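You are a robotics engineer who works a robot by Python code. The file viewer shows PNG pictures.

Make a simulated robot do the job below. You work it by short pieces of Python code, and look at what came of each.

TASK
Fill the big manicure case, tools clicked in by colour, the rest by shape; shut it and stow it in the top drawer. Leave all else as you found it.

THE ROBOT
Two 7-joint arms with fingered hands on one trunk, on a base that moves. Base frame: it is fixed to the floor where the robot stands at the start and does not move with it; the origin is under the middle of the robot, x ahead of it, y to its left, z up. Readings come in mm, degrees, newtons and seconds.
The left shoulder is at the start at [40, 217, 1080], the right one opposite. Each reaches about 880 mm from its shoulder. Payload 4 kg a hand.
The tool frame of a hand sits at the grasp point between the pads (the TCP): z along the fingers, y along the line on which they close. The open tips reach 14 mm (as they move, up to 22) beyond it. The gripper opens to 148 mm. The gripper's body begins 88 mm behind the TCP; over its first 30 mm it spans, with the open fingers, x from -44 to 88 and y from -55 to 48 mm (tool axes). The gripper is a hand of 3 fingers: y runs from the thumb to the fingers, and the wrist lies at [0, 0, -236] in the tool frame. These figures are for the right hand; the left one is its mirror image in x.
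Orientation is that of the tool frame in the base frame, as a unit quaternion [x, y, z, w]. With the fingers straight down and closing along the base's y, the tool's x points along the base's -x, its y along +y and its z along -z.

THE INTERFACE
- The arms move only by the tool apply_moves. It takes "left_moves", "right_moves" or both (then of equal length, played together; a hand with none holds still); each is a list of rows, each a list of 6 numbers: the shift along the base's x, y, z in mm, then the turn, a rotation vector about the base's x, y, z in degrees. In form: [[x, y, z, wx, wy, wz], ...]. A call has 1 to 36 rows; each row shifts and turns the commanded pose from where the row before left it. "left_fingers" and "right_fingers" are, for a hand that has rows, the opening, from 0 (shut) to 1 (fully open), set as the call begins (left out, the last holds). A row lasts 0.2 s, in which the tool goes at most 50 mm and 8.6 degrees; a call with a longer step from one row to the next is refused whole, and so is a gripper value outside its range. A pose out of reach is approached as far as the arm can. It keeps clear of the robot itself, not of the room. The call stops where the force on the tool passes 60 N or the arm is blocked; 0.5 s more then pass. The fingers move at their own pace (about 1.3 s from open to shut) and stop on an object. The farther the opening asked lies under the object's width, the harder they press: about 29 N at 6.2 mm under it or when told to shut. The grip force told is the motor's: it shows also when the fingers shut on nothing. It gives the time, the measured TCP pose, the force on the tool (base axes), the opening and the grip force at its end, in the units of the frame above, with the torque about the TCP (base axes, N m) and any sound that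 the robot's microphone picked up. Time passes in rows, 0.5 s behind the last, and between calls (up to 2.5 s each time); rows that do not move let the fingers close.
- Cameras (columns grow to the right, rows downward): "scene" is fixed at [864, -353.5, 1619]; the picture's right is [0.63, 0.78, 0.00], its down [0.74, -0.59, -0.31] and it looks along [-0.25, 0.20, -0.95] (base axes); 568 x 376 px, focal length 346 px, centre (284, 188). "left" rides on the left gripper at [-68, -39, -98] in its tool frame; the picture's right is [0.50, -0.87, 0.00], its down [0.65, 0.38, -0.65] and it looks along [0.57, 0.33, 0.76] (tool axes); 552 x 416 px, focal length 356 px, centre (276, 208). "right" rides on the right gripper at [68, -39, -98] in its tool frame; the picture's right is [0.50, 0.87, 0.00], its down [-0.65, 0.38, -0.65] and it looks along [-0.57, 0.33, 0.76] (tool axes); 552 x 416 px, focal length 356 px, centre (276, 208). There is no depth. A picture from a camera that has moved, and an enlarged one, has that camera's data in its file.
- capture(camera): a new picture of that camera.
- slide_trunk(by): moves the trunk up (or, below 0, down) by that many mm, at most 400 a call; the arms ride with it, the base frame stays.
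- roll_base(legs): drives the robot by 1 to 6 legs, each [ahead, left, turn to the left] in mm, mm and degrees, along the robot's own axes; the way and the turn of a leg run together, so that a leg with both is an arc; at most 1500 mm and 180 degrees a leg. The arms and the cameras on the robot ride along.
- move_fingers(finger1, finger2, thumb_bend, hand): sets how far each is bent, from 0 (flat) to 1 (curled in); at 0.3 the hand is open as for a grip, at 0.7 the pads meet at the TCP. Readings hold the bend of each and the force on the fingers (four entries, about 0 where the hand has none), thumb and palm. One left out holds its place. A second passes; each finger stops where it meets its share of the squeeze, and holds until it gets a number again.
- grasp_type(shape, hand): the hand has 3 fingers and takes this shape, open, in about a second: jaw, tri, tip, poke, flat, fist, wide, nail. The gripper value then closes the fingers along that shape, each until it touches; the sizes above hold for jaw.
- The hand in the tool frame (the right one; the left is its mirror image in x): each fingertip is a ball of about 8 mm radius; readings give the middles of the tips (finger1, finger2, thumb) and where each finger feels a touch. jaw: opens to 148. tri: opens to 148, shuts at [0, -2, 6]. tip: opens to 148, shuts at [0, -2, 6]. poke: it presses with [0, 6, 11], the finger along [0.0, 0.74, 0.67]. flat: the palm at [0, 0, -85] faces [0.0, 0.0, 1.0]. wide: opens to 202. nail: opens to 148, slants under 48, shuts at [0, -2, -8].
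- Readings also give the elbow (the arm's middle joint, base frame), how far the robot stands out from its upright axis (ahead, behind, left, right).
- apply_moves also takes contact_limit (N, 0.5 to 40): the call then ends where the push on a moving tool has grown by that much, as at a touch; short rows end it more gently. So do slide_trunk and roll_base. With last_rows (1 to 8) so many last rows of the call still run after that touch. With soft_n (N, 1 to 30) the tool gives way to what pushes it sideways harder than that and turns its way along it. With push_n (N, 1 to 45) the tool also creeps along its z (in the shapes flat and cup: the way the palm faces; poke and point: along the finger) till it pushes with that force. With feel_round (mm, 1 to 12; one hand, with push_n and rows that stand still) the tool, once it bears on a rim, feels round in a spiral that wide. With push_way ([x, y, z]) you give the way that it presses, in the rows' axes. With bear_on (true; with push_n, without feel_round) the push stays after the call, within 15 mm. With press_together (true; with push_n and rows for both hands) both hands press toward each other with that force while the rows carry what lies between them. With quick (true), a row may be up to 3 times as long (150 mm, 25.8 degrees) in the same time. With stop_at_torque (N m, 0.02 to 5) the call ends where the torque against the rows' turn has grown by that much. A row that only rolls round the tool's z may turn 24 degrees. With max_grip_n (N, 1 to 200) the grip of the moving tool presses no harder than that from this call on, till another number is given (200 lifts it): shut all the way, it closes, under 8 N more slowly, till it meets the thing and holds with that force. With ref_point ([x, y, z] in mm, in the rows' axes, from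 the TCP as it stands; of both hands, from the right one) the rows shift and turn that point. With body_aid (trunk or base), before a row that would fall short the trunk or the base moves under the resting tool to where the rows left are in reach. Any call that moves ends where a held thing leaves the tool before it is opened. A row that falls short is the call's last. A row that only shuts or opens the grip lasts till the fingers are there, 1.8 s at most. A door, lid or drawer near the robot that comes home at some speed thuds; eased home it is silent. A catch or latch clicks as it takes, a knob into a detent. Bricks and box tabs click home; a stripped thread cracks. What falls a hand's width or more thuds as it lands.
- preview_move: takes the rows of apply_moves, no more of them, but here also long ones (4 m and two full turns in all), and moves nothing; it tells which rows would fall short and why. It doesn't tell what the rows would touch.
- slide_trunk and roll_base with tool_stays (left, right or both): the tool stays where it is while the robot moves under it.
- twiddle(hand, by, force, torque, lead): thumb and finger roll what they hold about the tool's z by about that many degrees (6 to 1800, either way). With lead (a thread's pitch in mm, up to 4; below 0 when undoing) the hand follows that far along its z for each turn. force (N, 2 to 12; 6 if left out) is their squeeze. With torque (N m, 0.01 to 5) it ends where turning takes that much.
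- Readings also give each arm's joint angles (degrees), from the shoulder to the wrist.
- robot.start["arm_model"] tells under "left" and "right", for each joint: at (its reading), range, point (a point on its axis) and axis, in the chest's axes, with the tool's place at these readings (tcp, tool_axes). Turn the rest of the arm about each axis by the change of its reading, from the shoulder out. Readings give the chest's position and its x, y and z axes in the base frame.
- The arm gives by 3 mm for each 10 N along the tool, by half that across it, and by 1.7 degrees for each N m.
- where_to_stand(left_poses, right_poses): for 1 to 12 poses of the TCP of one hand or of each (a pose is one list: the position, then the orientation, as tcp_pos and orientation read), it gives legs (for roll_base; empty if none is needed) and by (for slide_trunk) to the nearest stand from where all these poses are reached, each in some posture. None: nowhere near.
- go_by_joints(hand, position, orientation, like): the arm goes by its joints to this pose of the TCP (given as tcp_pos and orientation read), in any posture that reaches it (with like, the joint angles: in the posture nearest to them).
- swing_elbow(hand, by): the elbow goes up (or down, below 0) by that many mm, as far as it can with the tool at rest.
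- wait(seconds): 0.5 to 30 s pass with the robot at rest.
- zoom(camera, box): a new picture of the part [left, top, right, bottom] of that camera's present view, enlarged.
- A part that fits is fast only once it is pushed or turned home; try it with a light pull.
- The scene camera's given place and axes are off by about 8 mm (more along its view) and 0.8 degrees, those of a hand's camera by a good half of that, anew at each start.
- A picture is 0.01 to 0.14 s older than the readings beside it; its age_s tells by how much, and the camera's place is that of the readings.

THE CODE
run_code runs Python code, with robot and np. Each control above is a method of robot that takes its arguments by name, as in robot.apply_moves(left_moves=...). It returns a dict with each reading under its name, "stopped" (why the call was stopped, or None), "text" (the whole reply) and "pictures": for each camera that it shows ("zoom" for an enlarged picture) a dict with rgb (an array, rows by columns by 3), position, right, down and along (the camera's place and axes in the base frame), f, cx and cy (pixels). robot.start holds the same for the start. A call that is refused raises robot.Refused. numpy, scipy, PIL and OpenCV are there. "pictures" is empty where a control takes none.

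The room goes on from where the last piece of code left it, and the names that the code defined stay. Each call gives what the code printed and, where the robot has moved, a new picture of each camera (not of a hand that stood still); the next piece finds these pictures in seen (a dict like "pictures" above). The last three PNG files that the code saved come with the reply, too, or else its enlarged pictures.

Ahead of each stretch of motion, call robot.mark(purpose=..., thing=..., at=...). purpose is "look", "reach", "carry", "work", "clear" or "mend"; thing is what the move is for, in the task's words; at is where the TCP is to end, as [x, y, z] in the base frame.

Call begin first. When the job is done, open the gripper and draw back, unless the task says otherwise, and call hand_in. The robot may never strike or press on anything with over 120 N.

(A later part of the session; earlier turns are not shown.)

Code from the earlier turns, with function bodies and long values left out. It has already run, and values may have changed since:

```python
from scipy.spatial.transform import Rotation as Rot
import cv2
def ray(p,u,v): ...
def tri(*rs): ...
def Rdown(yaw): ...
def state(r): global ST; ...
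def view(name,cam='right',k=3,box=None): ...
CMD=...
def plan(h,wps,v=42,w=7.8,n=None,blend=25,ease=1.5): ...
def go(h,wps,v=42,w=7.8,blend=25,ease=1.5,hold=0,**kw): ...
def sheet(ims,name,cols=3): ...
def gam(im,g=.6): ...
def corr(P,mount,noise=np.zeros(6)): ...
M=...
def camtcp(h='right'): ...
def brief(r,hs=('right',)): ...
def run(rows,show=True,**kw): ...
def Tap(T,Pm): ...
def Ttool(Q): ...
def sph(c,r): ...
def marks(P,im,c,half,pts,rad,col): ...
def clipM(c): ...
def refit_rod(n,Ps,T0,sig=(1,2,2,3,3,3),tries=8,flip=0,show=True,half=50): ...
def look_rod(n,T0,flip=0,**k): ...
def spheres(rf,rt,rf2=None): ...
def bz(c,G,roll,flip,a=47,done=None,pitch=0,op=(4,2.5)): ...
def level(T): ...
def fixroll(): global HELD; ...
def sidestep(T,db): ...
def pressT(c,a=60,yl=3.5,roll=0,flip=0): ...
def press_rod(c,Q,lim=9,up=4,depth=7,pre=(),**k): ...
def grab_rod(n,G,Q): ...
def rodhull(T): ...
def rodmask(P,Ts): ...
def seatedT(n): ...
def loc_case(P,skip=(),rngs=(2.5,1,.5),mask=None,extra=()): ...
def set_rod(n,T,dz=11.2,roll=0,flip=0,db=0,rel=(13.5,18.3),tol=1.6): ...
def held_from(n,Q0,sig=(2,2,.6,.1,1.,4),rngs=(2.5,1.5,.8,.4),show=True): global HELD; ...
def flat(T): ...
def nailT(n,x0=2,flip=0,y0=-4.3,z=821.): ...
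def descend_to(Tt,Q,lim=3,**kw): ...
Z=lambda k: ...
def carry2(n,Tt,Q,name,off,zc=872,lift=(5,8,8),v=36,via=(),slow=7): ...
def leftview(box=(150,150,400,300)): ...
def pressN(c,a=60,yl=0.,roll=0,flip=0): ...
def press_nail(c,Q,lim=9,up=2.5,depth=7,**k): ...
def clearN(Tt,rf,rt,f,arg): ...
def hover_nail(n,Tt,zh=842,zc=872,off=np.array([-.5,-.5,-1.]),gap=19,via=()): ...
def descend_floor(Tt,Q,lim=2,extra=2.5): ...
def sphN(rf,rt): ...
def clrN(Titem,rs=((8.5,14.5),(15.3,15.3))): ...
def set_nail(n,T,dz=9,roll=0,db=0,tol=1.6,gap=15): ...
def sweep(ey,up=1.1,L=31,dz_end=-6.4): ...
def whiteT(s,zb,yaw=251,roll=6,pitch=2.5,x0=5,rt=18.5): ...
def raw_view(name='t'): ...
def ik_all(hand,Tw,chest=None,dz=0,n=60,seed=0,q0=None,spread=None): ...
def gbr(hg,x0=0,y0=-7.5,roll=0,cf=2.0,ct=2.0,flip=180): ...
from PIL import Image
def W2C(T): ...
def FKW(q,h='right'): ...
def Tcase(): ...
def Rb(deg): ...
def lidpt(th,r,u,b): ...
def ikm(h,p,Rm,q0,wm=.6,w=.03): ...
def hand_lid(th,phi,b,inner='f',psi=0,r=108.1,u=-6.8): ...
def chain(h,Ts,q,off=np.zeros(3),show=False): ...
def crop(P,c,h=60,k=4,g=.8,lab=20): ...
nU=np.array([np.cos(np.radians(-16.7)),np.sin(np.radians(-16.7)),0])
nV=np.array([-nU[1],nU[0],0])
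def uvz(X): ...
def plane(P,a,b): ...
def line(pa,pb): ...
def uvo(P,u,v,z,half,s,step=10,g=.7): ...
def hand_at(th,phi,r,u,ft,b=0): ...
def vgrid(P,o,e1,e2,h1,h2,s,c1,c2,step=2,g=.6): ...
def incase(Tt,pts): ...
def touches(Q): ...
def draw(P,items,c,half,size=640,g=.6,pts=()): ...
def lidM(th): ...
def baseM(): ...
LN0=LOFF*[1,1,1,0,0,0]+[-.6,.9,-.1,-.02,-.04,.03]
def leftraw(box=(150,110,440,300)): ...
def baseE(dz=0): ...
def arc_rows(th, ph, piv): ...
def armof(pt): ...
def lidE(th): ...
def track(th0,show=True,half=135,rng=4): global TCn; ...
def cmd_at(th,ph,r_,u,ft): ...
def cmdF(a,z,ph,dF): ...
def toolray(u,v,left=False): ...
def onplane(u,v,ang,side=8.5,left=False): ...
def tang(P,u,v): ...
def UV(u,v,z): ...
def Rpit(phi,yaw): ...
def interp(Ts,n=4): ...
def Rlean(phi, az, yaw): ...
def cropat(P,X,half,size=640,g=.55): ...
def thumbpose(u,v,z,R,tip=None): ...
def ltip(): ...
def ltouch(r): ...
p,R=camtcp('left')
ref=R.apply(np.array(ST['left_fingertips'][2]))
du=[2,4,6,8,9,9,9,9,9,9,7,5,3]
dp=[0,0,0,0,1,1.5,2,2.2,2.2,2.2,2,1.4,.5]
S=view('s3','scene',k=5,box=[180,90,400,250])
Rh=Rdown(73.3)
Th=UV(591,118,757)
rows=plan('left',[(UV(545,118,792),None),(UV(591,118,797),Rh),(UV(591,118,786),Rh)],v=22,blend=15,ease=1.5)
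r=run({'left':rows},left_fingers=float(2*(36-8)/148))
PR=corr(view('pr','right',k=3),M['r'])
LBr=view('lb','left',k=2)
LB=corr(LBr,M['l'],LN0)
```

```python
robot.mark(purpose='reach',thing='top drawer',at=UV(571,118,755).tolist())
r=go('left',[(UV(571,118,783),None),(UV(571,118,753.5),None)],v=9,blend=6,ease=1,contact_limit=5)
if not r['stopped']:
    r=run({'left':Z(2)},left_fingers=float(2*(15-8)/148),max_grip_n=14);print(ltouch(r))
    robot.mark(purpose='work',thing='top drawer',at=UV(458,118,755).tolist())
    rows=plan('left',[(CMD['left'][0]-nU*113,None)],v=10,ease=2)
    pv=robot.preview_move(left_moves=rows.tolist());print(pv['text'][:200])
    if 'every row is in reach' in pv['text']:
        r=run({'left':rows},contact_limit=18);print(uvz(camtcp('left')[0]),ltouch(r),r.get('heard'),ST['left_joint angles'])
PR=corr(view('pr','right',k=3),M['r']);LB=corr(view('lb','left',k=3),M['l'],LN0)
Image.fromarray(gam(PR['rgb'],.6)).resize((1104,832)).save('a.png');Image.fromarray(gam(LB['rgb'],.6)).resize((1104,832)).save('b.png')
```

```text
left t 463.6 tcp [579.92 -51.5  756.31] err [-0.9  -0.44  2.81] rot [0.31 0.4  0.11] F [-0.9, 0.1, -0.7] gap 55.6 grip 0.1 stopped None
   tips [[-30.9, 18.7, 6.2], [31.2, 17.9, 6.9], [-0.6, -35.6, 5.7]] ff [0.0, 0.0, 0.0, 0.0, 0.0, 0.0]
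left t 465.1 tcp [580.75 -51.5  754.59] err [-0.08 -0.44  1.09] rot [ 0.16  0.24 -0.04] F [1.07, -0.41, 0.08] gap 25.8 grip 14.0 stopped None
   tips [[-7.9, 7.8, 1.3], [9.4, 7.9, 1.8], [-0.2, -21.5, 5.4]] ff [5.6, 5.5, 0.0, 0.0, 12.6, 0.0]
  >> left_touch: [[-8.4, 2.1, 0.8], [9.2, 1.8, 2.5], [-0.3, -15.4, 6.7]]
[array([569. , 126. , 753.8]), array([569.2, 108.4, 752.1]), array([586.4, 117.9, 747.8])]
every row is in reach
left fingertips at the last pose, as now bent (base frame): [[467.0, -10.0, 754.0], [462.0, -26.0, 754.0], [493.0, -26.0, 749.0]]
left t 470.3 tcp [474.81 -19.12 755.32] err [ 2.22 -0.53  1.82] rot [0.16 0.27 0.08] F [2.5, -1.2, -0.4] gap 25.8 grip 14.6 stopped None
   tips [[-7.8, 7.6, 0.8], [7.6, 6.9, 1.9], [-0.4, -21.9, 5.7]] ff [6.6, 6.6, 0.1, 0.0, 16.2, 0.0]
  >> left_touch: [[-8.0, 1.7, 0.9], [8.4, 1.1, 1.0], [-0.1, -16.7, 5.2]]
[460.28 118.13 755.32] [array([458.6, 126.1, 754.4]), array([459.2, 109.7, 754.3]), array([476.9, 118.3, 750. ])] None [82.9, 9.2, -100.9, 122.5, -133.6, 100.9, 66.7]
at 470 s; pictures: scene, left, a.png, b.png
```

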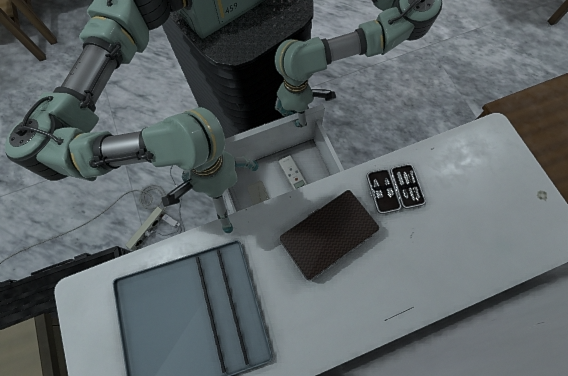

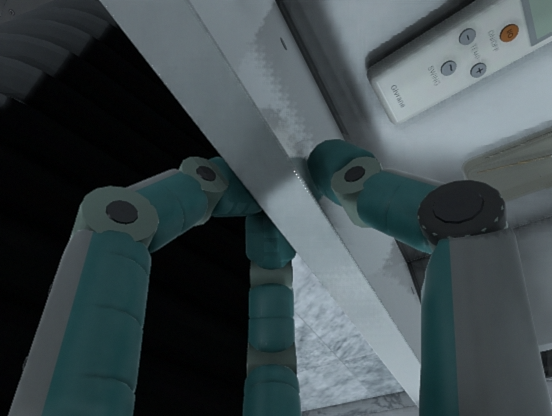

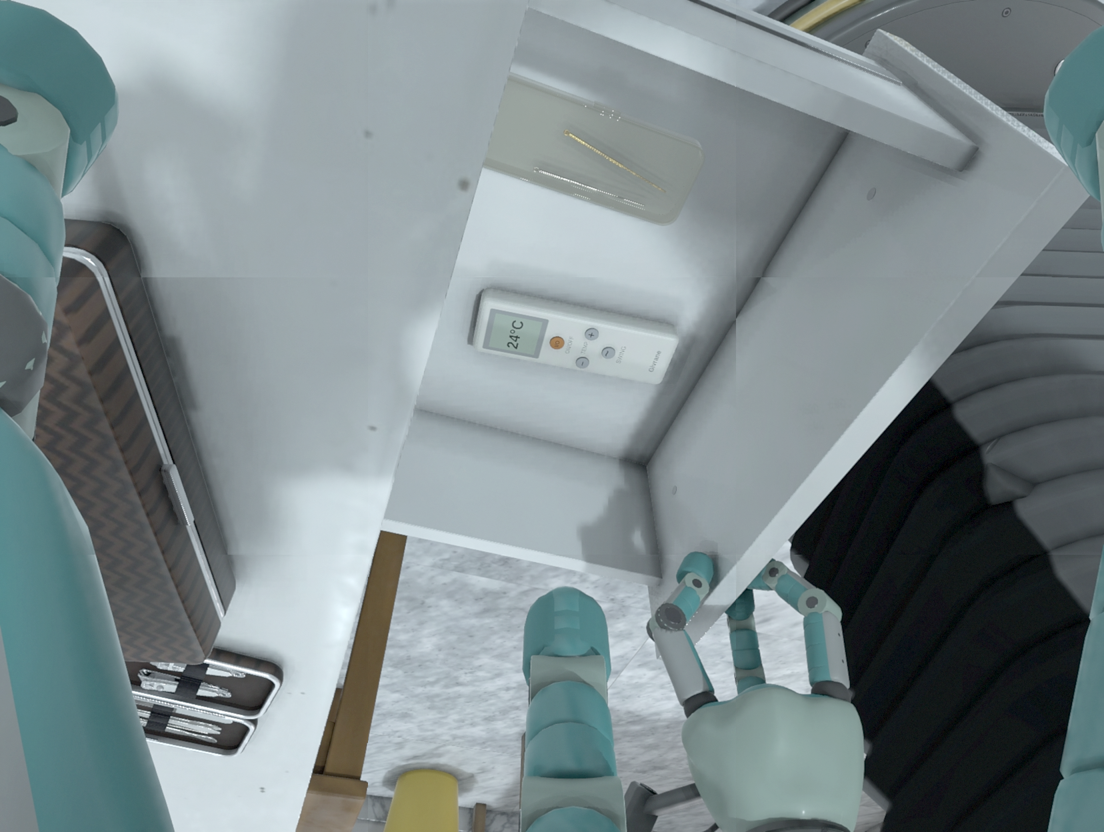

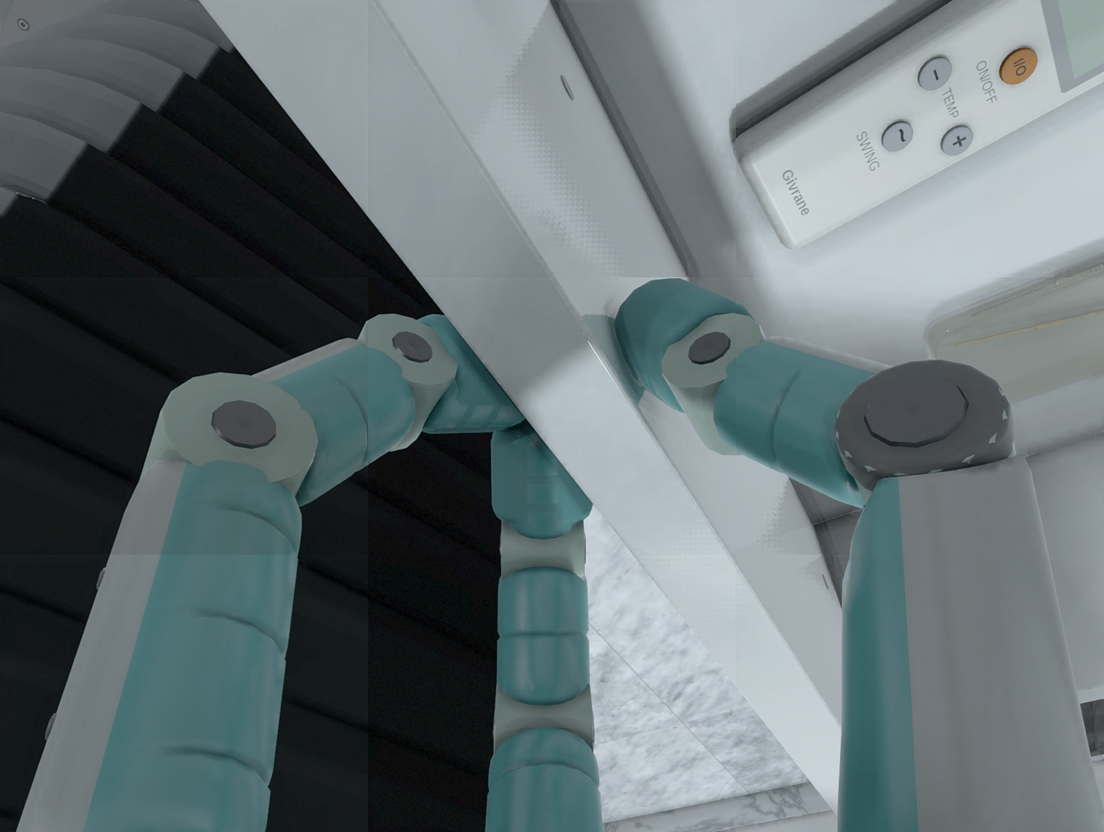

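```python
k=1.5
for nm,a,b in (('orange',(557,343),(1019,66)),('swing',(608,353),(898,136)),('corner',(676,327),(793,248))):
    X,e=tri(ray(PR,a[0]*k,a[1]*k),ray(LB,b[0]*k,b[1]*k));print(nm,uvz(X),e)
def onU(P,px,u):
    o,d=ray(P,*px);return uvz(o+d*(u-o@nU)/(d@nU))
for nm,a in (('floor FL',(647,465)),('floor FR',(848,132)),('side top L',(660,580)),('side top R in',(965,170)),('side top R out',(978,148))): print(nm,onU(PR,(a[0]*k,a[1]*k),479))
print(uvz(PR['position']),uvz(LB['position']))
S=view('s3','scene',k=6,box=[200,90,380,240]);Image.fromarray(gam(S['rgb'],.6)).save('b.png')
Image.fromarray(np.vstack([uvo(PR,600,20,590,(135,200),3,20,g=.7),uvo(LB,620,20,590,(155,200),3,20,g=.7)])).save('a.png')
```

```text
orange [596.    69.05 622.09] [0.38755894601880014, 0.38755894601837015]
swing [559.39  65.61 622.26] [0.3073722503897839, 0.3073722503899693]
corner [518.7   36.53 611.43] [0.658638749479838, 0.6586387494798255]
floor FL [479.   176.69 602.51]
floor FR [ 479.   -115.87  602.92]
side top L [479.   181.23 716.17]
side top R in [ 479.   -142.05  719.95]
side top R out [ 479.   -151.55  718.05]
[ 691.57 -202.48 1028.46] [505.05 192.49 856.71]
at 470 s; pictures: b.png, a.png
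```

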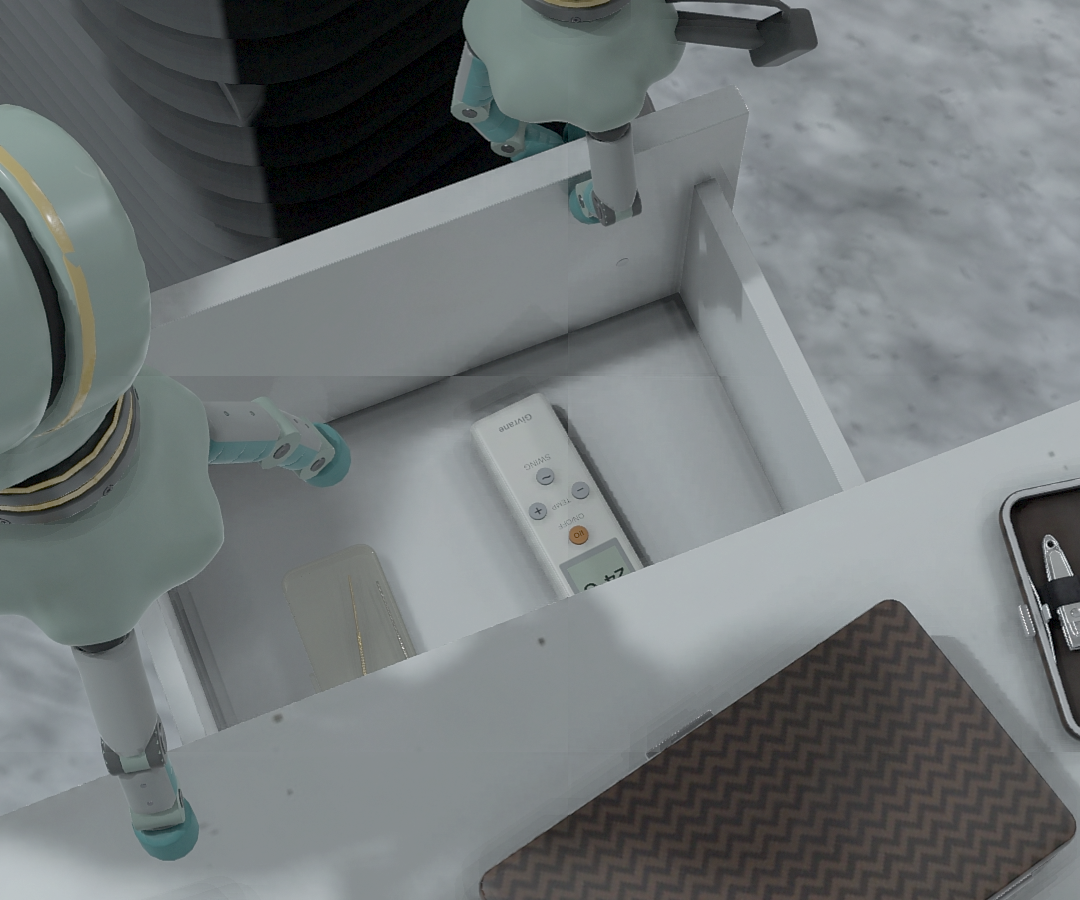

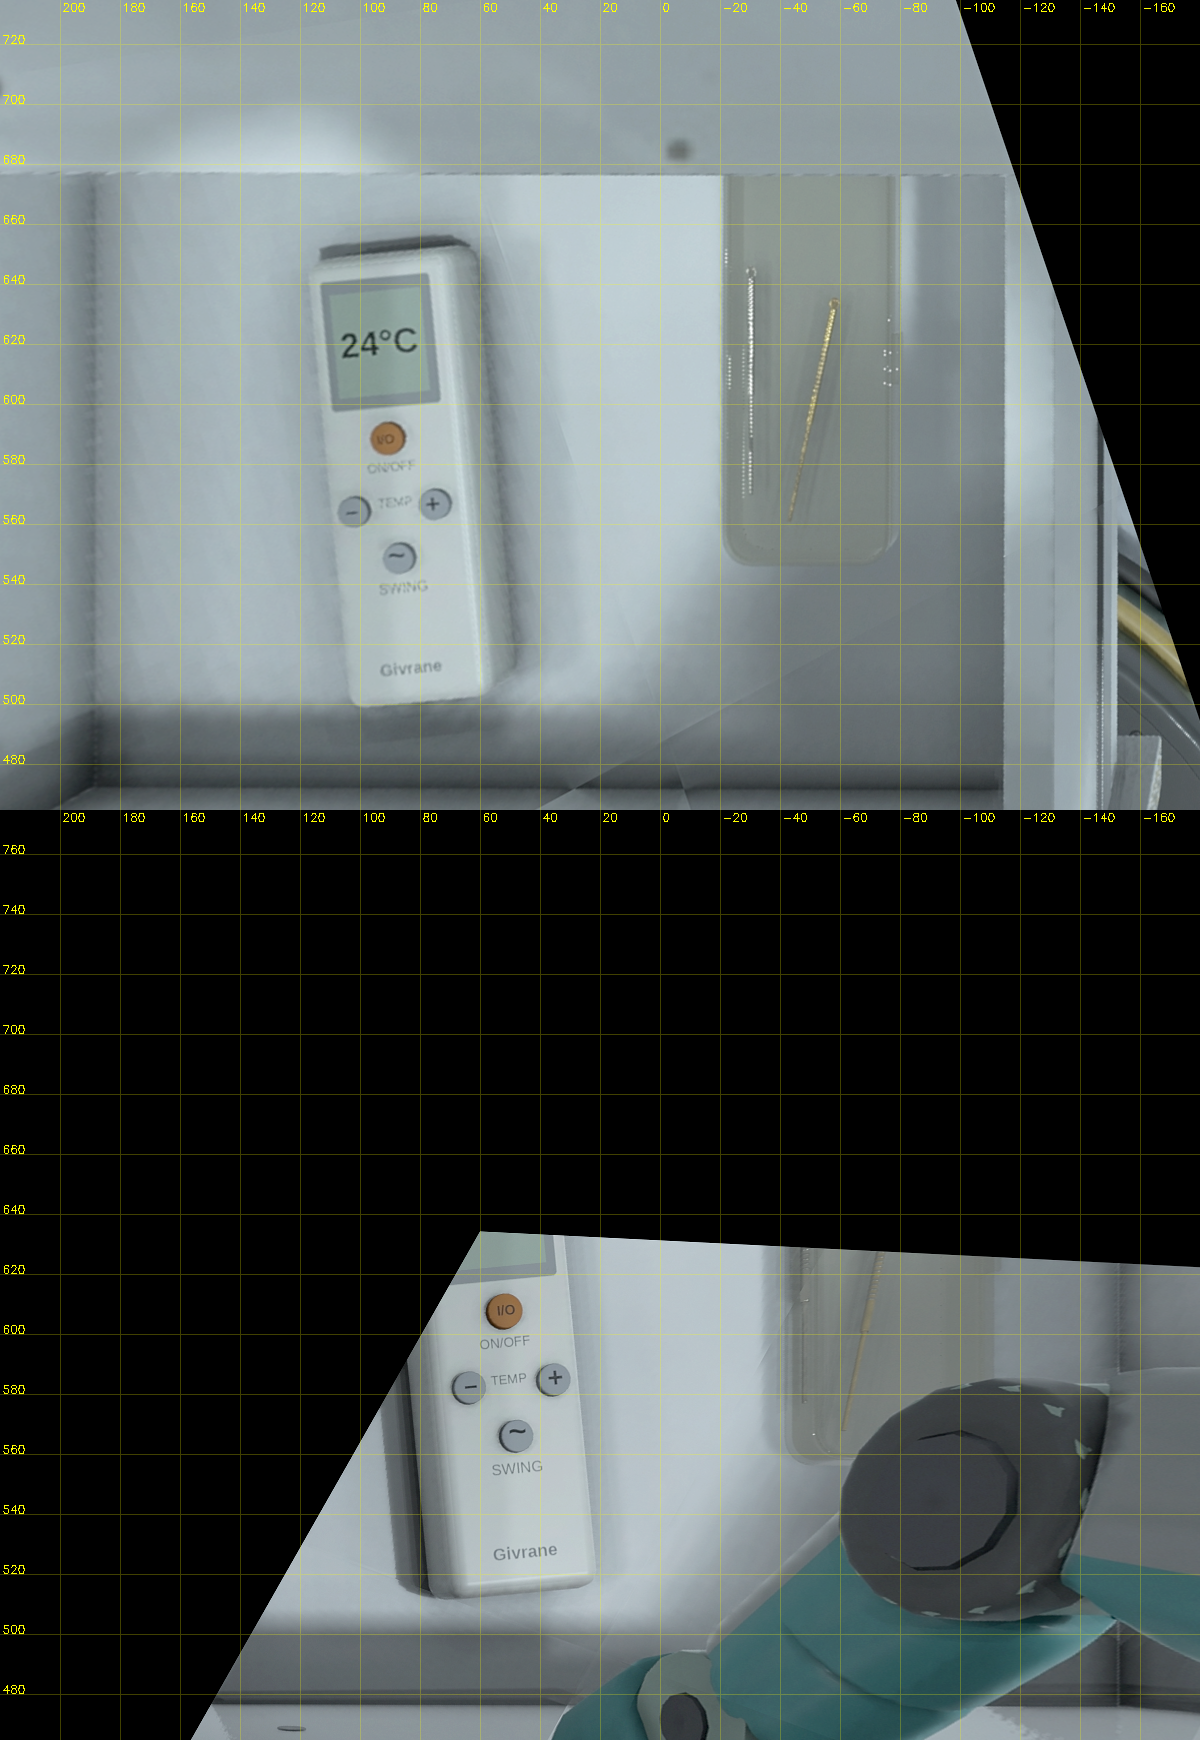

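```python
c=np.array(ST['chest position']);A=np.array(ST['chest axes']).T
for dz in (0,-80):
  for lean in (0,8):
    R_=Rlean(lean,-40,163)
    Ts=[tuple(CMD['left']),(UV(500,100,810),Rdown(90)),(UV(584,8,790),R_),(UV(584,8,620),R_),(UV(584,52,620),R_),(UV(627,-5,620),R_),(UV(627,-48,620),R_)]
    o_,q=chain('left',interp(Ts,3),np.array(ST['left_joint angles']),np.array([0,0,dz]));print('L',dz,lean,o_[2::3],q.round(),uvz(FKW(q,'left')[2][3]+[0,0,dz]).round())
  R_=Rdown(-17)
  Ts=[tuple(CMD['right']),(UV(584,-20,880),R_),(UV(584,8,620),R_),(UV(584,52,620),R_),(UV(627,-5,620),R_),(UV(627,-40,620),R_)]
  o_,q=chain('right',interp(Ts,3),np.array(ST['right_joint angles']),np.array([0,0,dz]));print('R',dz,o_[2::3],q.round(),uvz(FKW(q)[2][3]+[0,0,dz]).round())
R_=Rdown(163)
rows=plan('left',[(UV(470,118,800),None),(UV(584,8,790),R_),(UV(584,8,620),R_),(UV(584,52,620),R_),(UV(627,-5,620),R_),(UV(627,-48,620),R_)],v=48,blend=3,ease=0)
print(len(rows),robot.preview_move(left_moves=rows.tolist())['text'])
Image.fromarray(np.zeros((8,8,3),np.uint8)).save('s.png')
```

```text
L 0 0 [(0, 30), (0, 13), (0, 11), (0, 17), (0, 3), (15, 0)] [  60.  -23.  -90.   48. -147.   94.  118.] [445. 179. 918.]
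L 0 8 [(0, 30), (0, 17), (0, 16), (0, 21), (0, 10), (0, 3)] [  63.  -20.  -98.   55. -139.   83.  129.] [452. 198. 925.]
R 0 [(0, 17), (0, 7), (0, 13), (0, 20), (0, 22)] [  62.   43.  -92.  103. -142.   89.  145.] [ 559. -297.  942.]
L -80 0 [(0, 30), (0, 12), (0, 12), (0, 19), (0, 6), (4, 0)] [  70.  -23.  -90.   54. -142.  103.  119.] [467. 186. 888.]
L -80 8 [(0, 30), (0, 16), (0, 17), (0, 22), (0, 12), (0, 5)] [  71.  -18.  -94.   66. -139.   93.  131.] [473. 218. 888.]
R -80 [(0, 14), (0, 10), (0, 15), (0, 22), (0, 23)] [  67.   46.  -87.  111. -141.  101.  142.] [ 566. -310.  896.]
20 left hand would fall short: row 20 (row 20: joint 2 at its end (1 is at the shoulder); short by 23.0 mm and 0.0 degrees; the last pose is in reach with the trunk moved by -200.0 mm; with body_aid the robot looks for a place from which the rows are in reach)
left fingertips at the last pose, as now bent (base frame): [[577.0, -232.0, 621.0], [593.0, -236.0, 621.0], [593.0, -206.0, 616.0]]
at 470 s; pictures: scene, s.png
```

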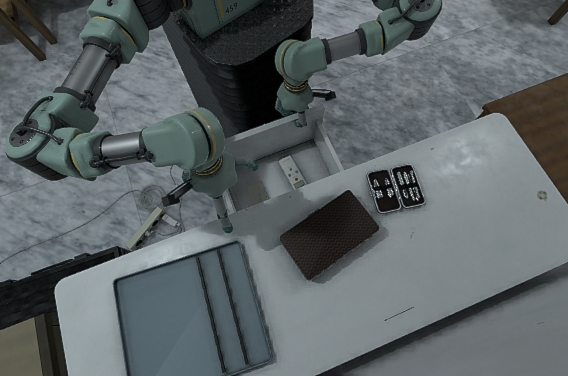

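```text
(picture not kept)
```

```python
CMD['right']=list(camtcp('right'))
RN=Rdown(223.3)
rr=plan('right',[(UV(625,-65,915),Rdown(142)),(UV(584,6,850),RN)],v=30,w=8.2,blend=30,ease=1.5)
pl=CMD['left'][0];rl=np.r_[Z(3),plan('left',[(pl+[0,0,50],None),(UV(470,190,825),Rdown(133.3))],v=20,w=6,blend=20,ease=2)]
n=max(len(rr),len(rl));rr=np.r_[rr,Z(n-len(rr))];rl=np.r_[rl,Z(n-len(rl))]
pv=robot.preview_move(left_moves=rl.tolist(),right_moves=rr.tolist());print(n,pv['text'][:300])
if 'every row is in reach' in pv['text']:
    robot.mark(purpose='reach',thing='remote control in the top drawer (to make room)',at=UV(584,6,620).tolist())
    r=run({'left':rl,'right':rr},left_fingers=float(2*(28-8)/148),right_fingers=float(2*(20-8)/148),max_grip_n=200)
    print(ST['left_joint angles'],ST['right_joint angles'])
    PR=corr(view('pr2','right',k=3),M['r']);LC=corr(view('lc','left',k=3),M['l'],LN0)
    Image.fromarray(gam(LC['rgb'],.6)).resize((1104,832)).save('a.png')
    Image.fromarray(np.vstack([uvo(LC,680,20,603,(210,180),2.2,20,g=.6)])).save('b.png')
```

```text
22 every row is in reach
left fingertips at the last pose, as now bent (base frame): [[494.0, 46.0, 826.0], [505.0, 35.0, 826.0], [521.0, 60.0, 821.0]]
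right fingertips at the last pose, as now bent (base frame): [[640.0, -143.0, 843.0], [536.0, -240.0, 843.0], [504.0, -102.0, 843.0]]
left t 475.2 tcp [505.6   46.59 826.17] err [ 0.82 -0.33  1.17] rot [-0.2   0.61  0.21] F [-0.7, 0.2, 0.1] gap 41.0 grip 0.1 stopped None
   tips [[-24.2, 14.4, 5.6], [23.8, 13.7, 5.8], [-0.4, -27.6, 6.0]] ff [0.1, 0.0, 0.1, 0.0, 0.0, 0.0]
right t 475.2 tcp [ 559.9  -161.13  849.62] err [-1.2   0.94 -0.38] rot [-0.15  0.28 -0.37] F [-1.0, -0.2, -0.1] gap 22.8 grip 0.2 stopped None
   tips [[16.6, 9.7, 6.6], [-17.6, 9.8, 6.0], [-0.5, -20.1, 5.6]] ff [0.0, 0.0, 0.1, 0.1, 0.0, 0.0]
[83.6, 21.7, -86.1, 127.0, -132.3, 116.1, 109.6] [95.9, 40.3, -96.1, 123.9, -120.0, 103.6, -82.1]
at 475 s; pictures: scene, right, left, a.png, b.png
```

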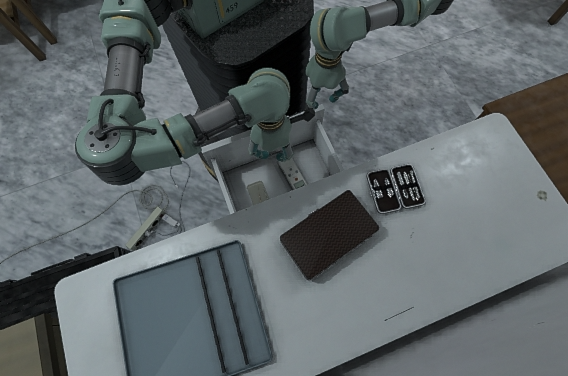

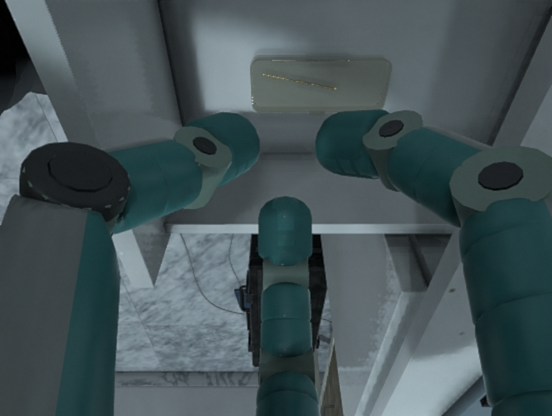

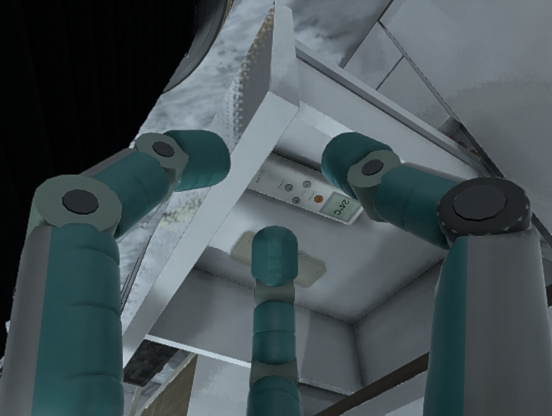

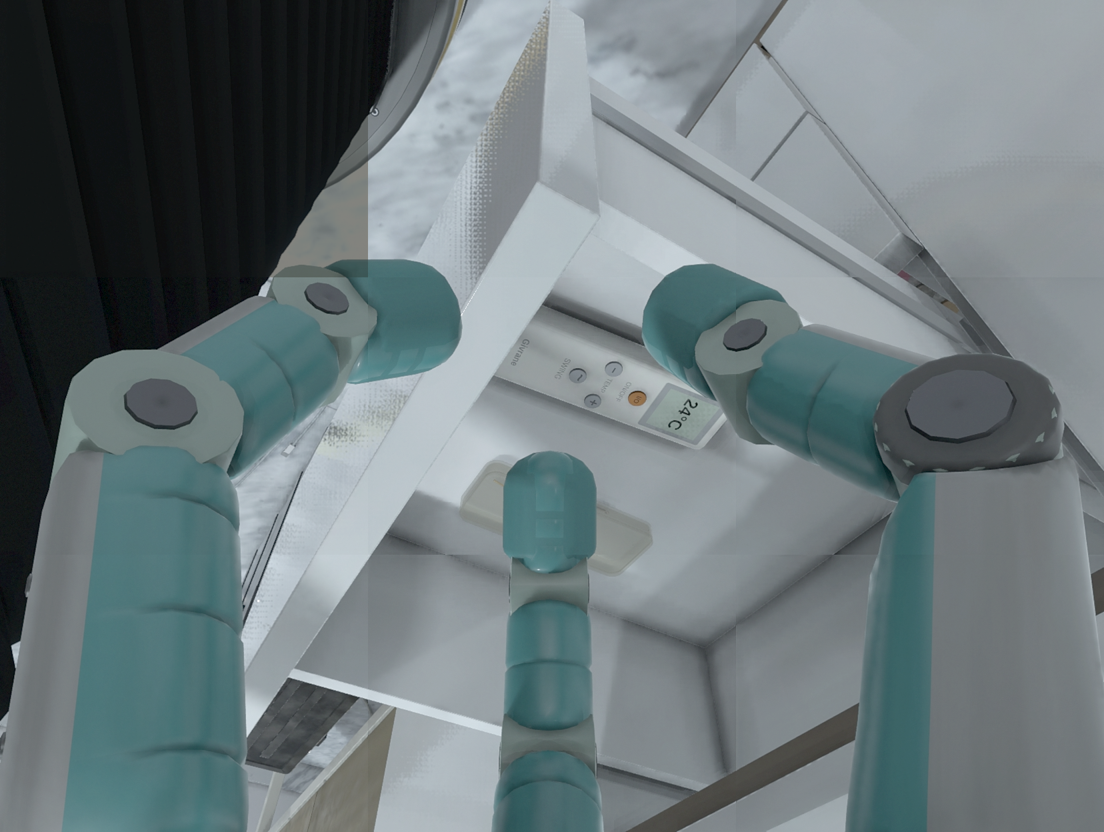

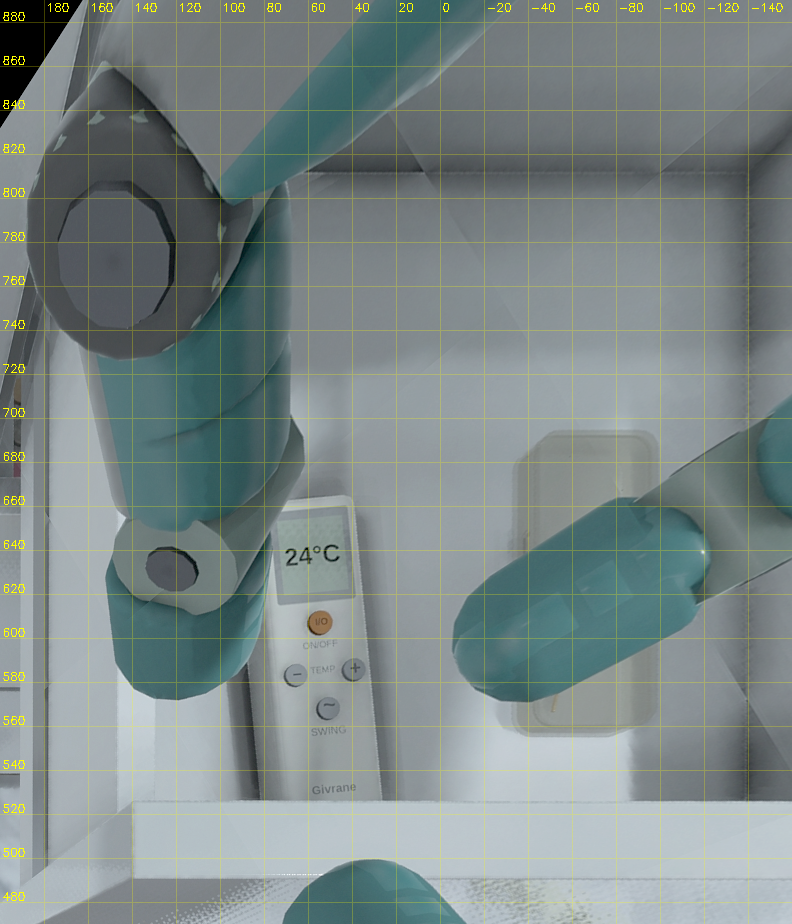

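```python
RN=Rot.from_rotvec(nU*np.radians(6))*Rdown(223.3);print(uvz(RN.apply([0,0,-100])))
r=go('right',[(UV(584,10,770),RN),(UV(584,12,648),RN)],v=34,blend=10,ease=2.5)
PR=corr(view('pr2','right',k=3),M['r']);LC=corr(view('lc','left',k=4,box=[150,100,460,400]),M['l'],LN0)
print([uvz(x).round(1) for x in Tap(Ttool(PR),np.array(ST['right_fingertips']))],ST['right_joint angles'],uvz(ST['right_elbow']))
Image.fromarray(gam(LC['rgb'],.6)).resize((930,900)).save('a.png')
Image.fromarray(np.hstack([uvo(PR,600,-10,603,(125,110),3,20,g=.6),uvo(PR,600,-10,614.5,(125,110),3,20,g=.6)])).save('b.png')
```

```text
[ -0.   -10.45  99.45]
right t 477.6 tcp [ 564.25 -156.14  646.75] err [ 1.44  0.18 -1.25] rot [ 0.13  0.18 -0.31] F [0.1, 0.4, 0.3] gap 22.8 grip 0.1 stopped None
   tips [[16.6, 9.7, 6.6], [-17.6, 9.8, 6.0], [-0.5, -20.1, 5.6]] ff [0.0, 0.1, 0.0, 0.0, 0.0, 0.0]
[array([602.1,  22.7, 641.1]), array([584.9,  -6.8, 638.7]), array([567.7,  22.8, 642.3])] [70.2, 40.4, -102.6, 113.8, -138.5, 80.2, -76.8] [ 578.72 -279.49  976.2 ]
at 478 s; pictures: scene, right, a.png, b.png
```

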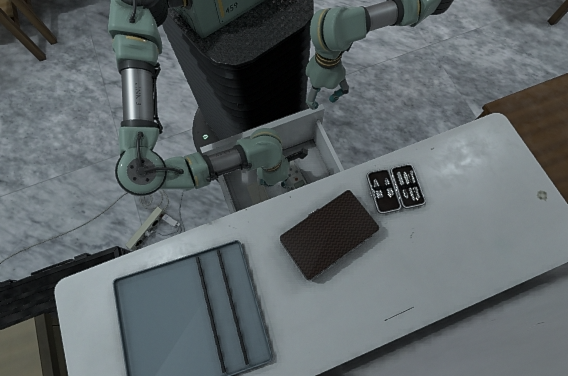

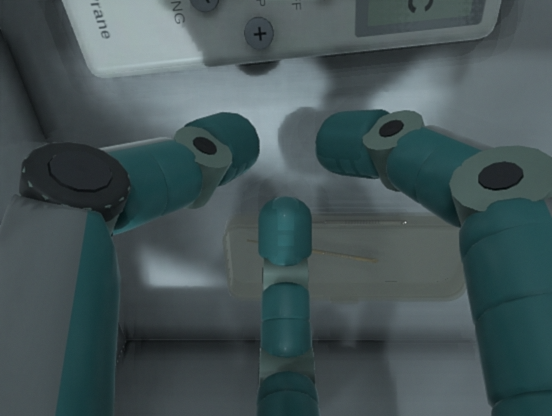

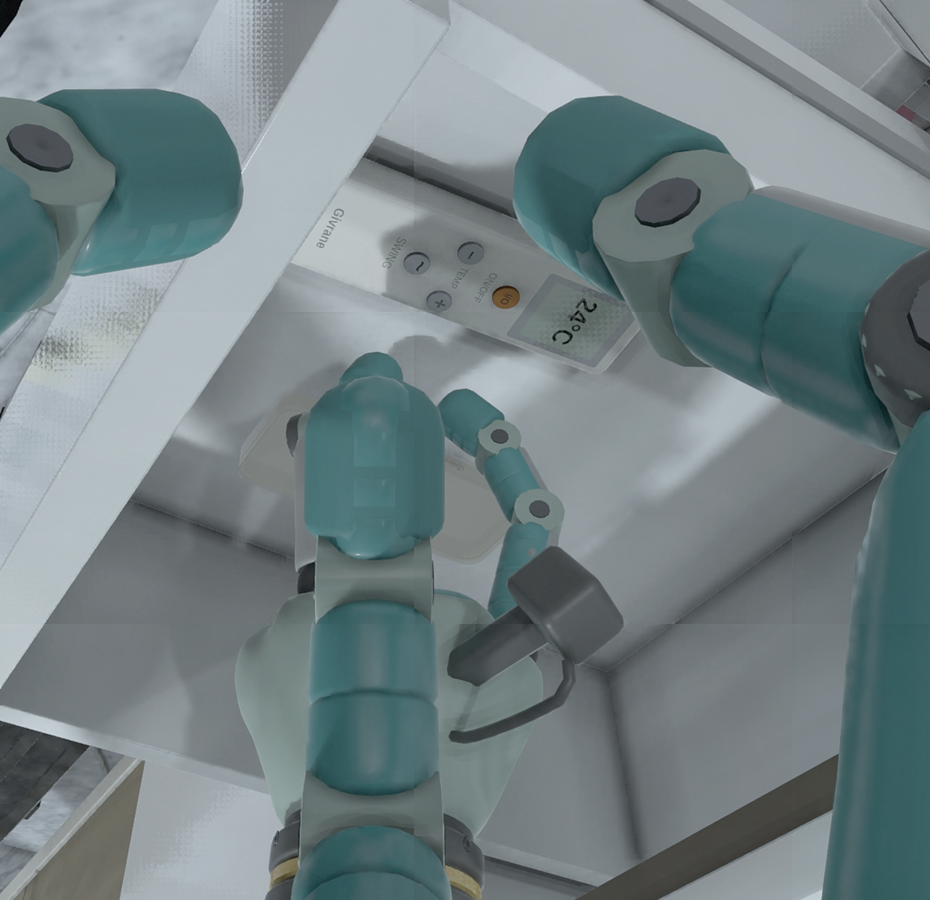

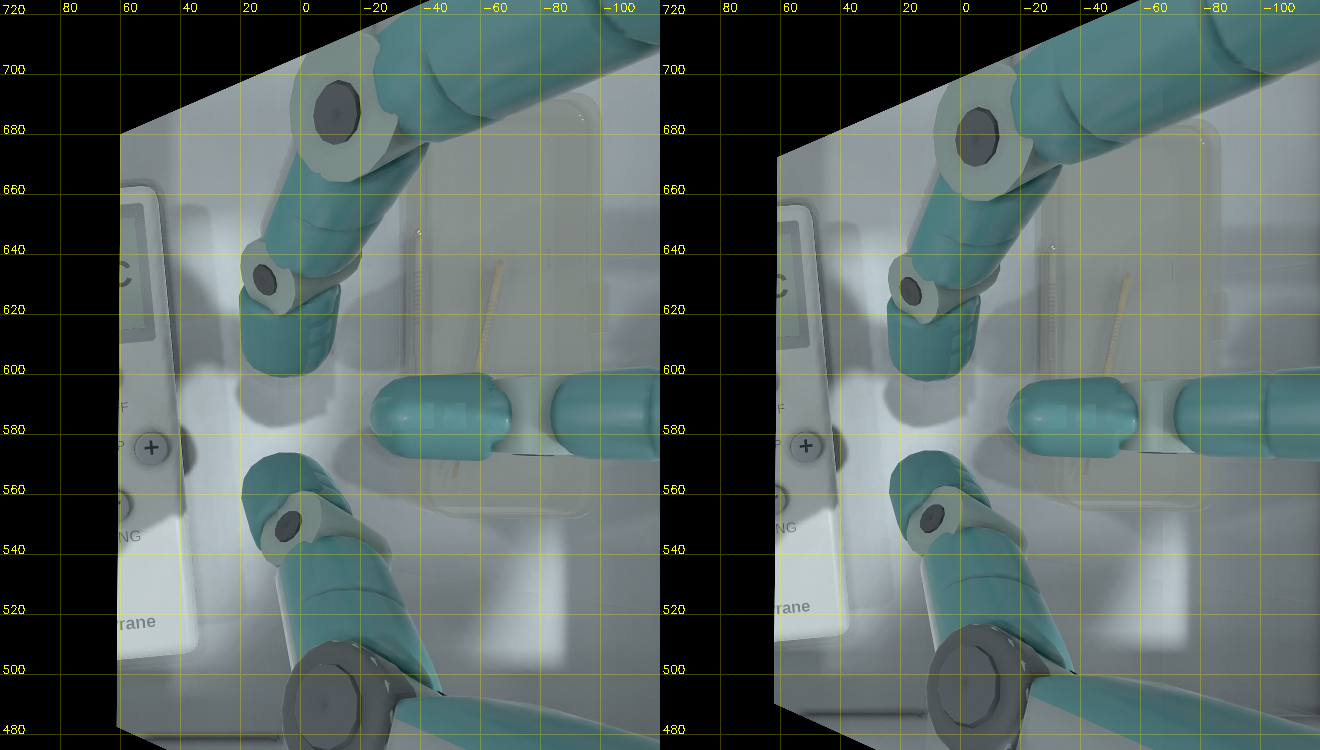

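```python
p0=CMD['right'][0].copy()
robot.mark(purpose='work',thing='remote control in the top drawer (to make room)',at=(p0+UV(0,48,-25)).tolist())
r=go('right',[(p0+UV(0,2,-25),None),(p0+UV(0,48,-25),None)],v=5,blend=4,ease=1,contact_limit=4)
PR=corr(view('pr2','right',k=3),M['r']);LC=corr(view('lc','left',k=4,box=[150,100,460,400]),M['l'],LN0)
print([uvz(x).round(1) for x in Tap(Ttool(PR),np.array(ST['right_fingertips']))],r.get('right_touch'),r.get('heard'))
Image.fromarray(gam(LC['rgb'],.6)).resize((930,900)).save('a.png')
Image.fromarray(np.hstack([uvo(PR,600,30,619,(125,110),3,20,g=.6),uvo(LC,600,60,619,(125,110),3,20,g=.6)])).save('b.png')
```

```text
right t 481.1 tcp [ 576.04 -108.86  620.77] err [-0.57  1.49 -2.23] rot [ 0.02  0.15 -0.28] F [-0.7, -0.7, 0.5] gap 22.8 grip 0.1 stopped None
   tips [[16.6, 9.7, 6.6], [-17.6, 9.8, 6.0], [-0.5, -20.1, 5.6]] ff [0.1, 0.0, 0.0, 0.0, 0.3, 0.0]
[array([599.8,  71.3, 615.2]), array([582.6,  41.9, 612.7]), array([565.4,  71.5, 616.2])] None None
at 481 s; pictures: scene, right, a.png, b.png
```

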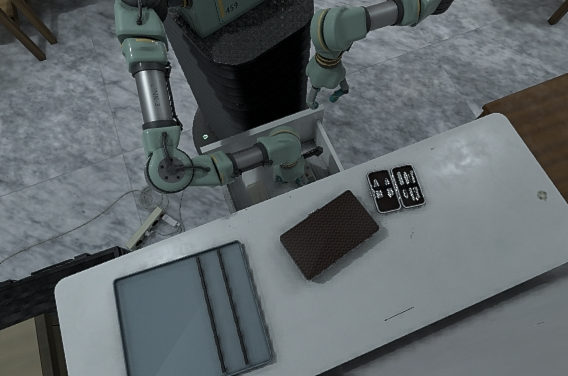

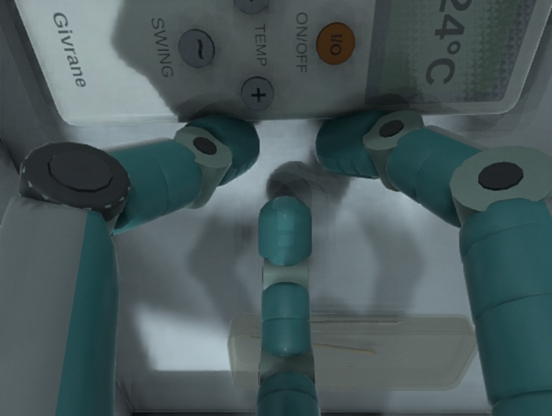

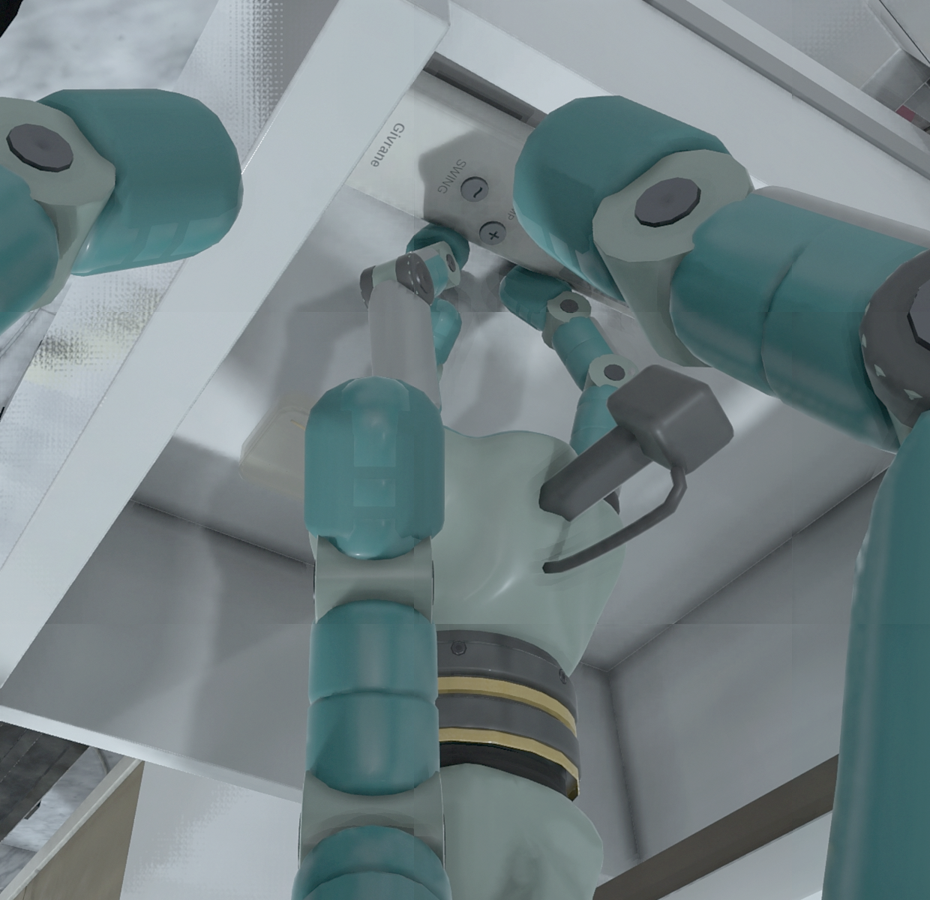

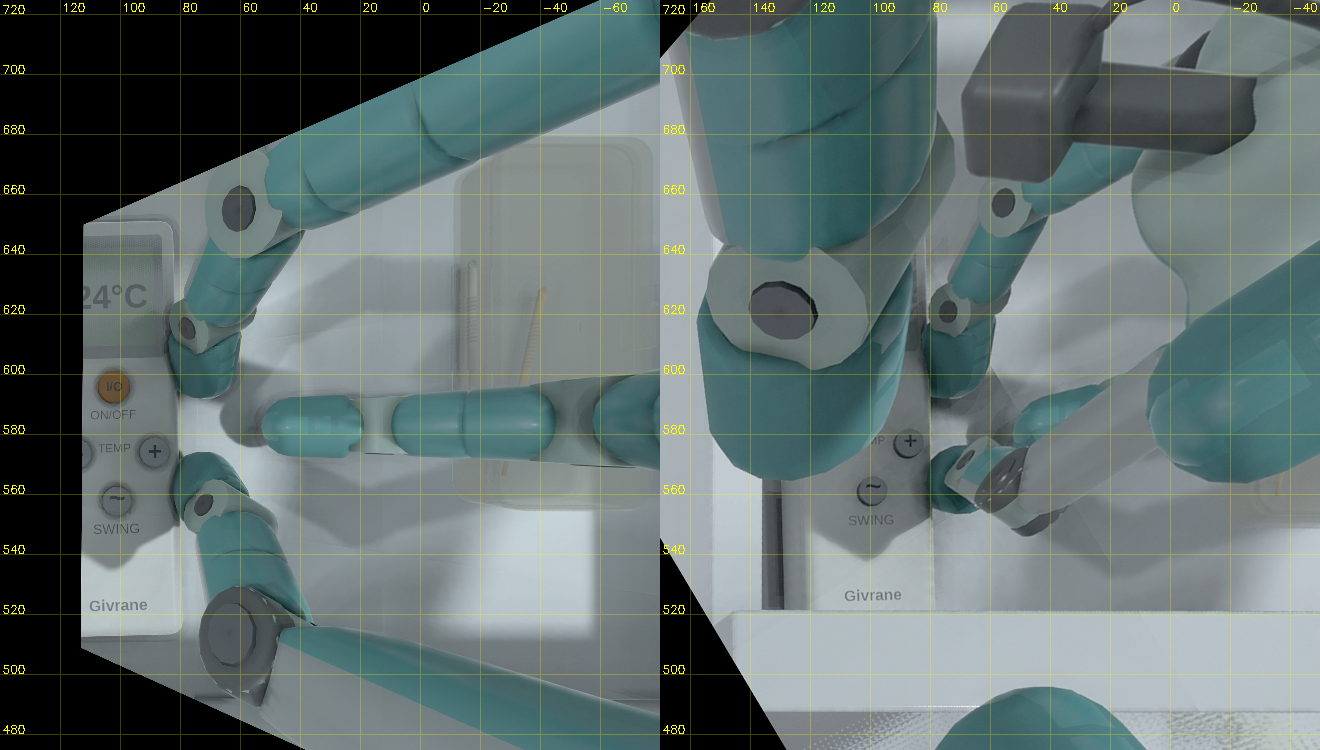

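```python
import inspect
Pl=corr(view('n0l','left'),M['l'],LN0)
Pr=corr(view('n0r','right'),M['r'])
Ps=view('n0s','scene')
from PIL import Image
Image.fromarray(gam(Pl['rgb'],.7)).save('a.png')
Image.fromarray(gam(Pr['rgb'],.7)).save('b.png')
Image.fromarray(gam(Ps['rgb'],.8)).save('c.png')
print(uvz(camtcp('right')[0]),uvz(camtcp('left')[0]))
```

```text
[583.02  61.26 620.77] [470.91 190.12 826.19]
at 481 s; pictures: a.png, b.png, c.png
```

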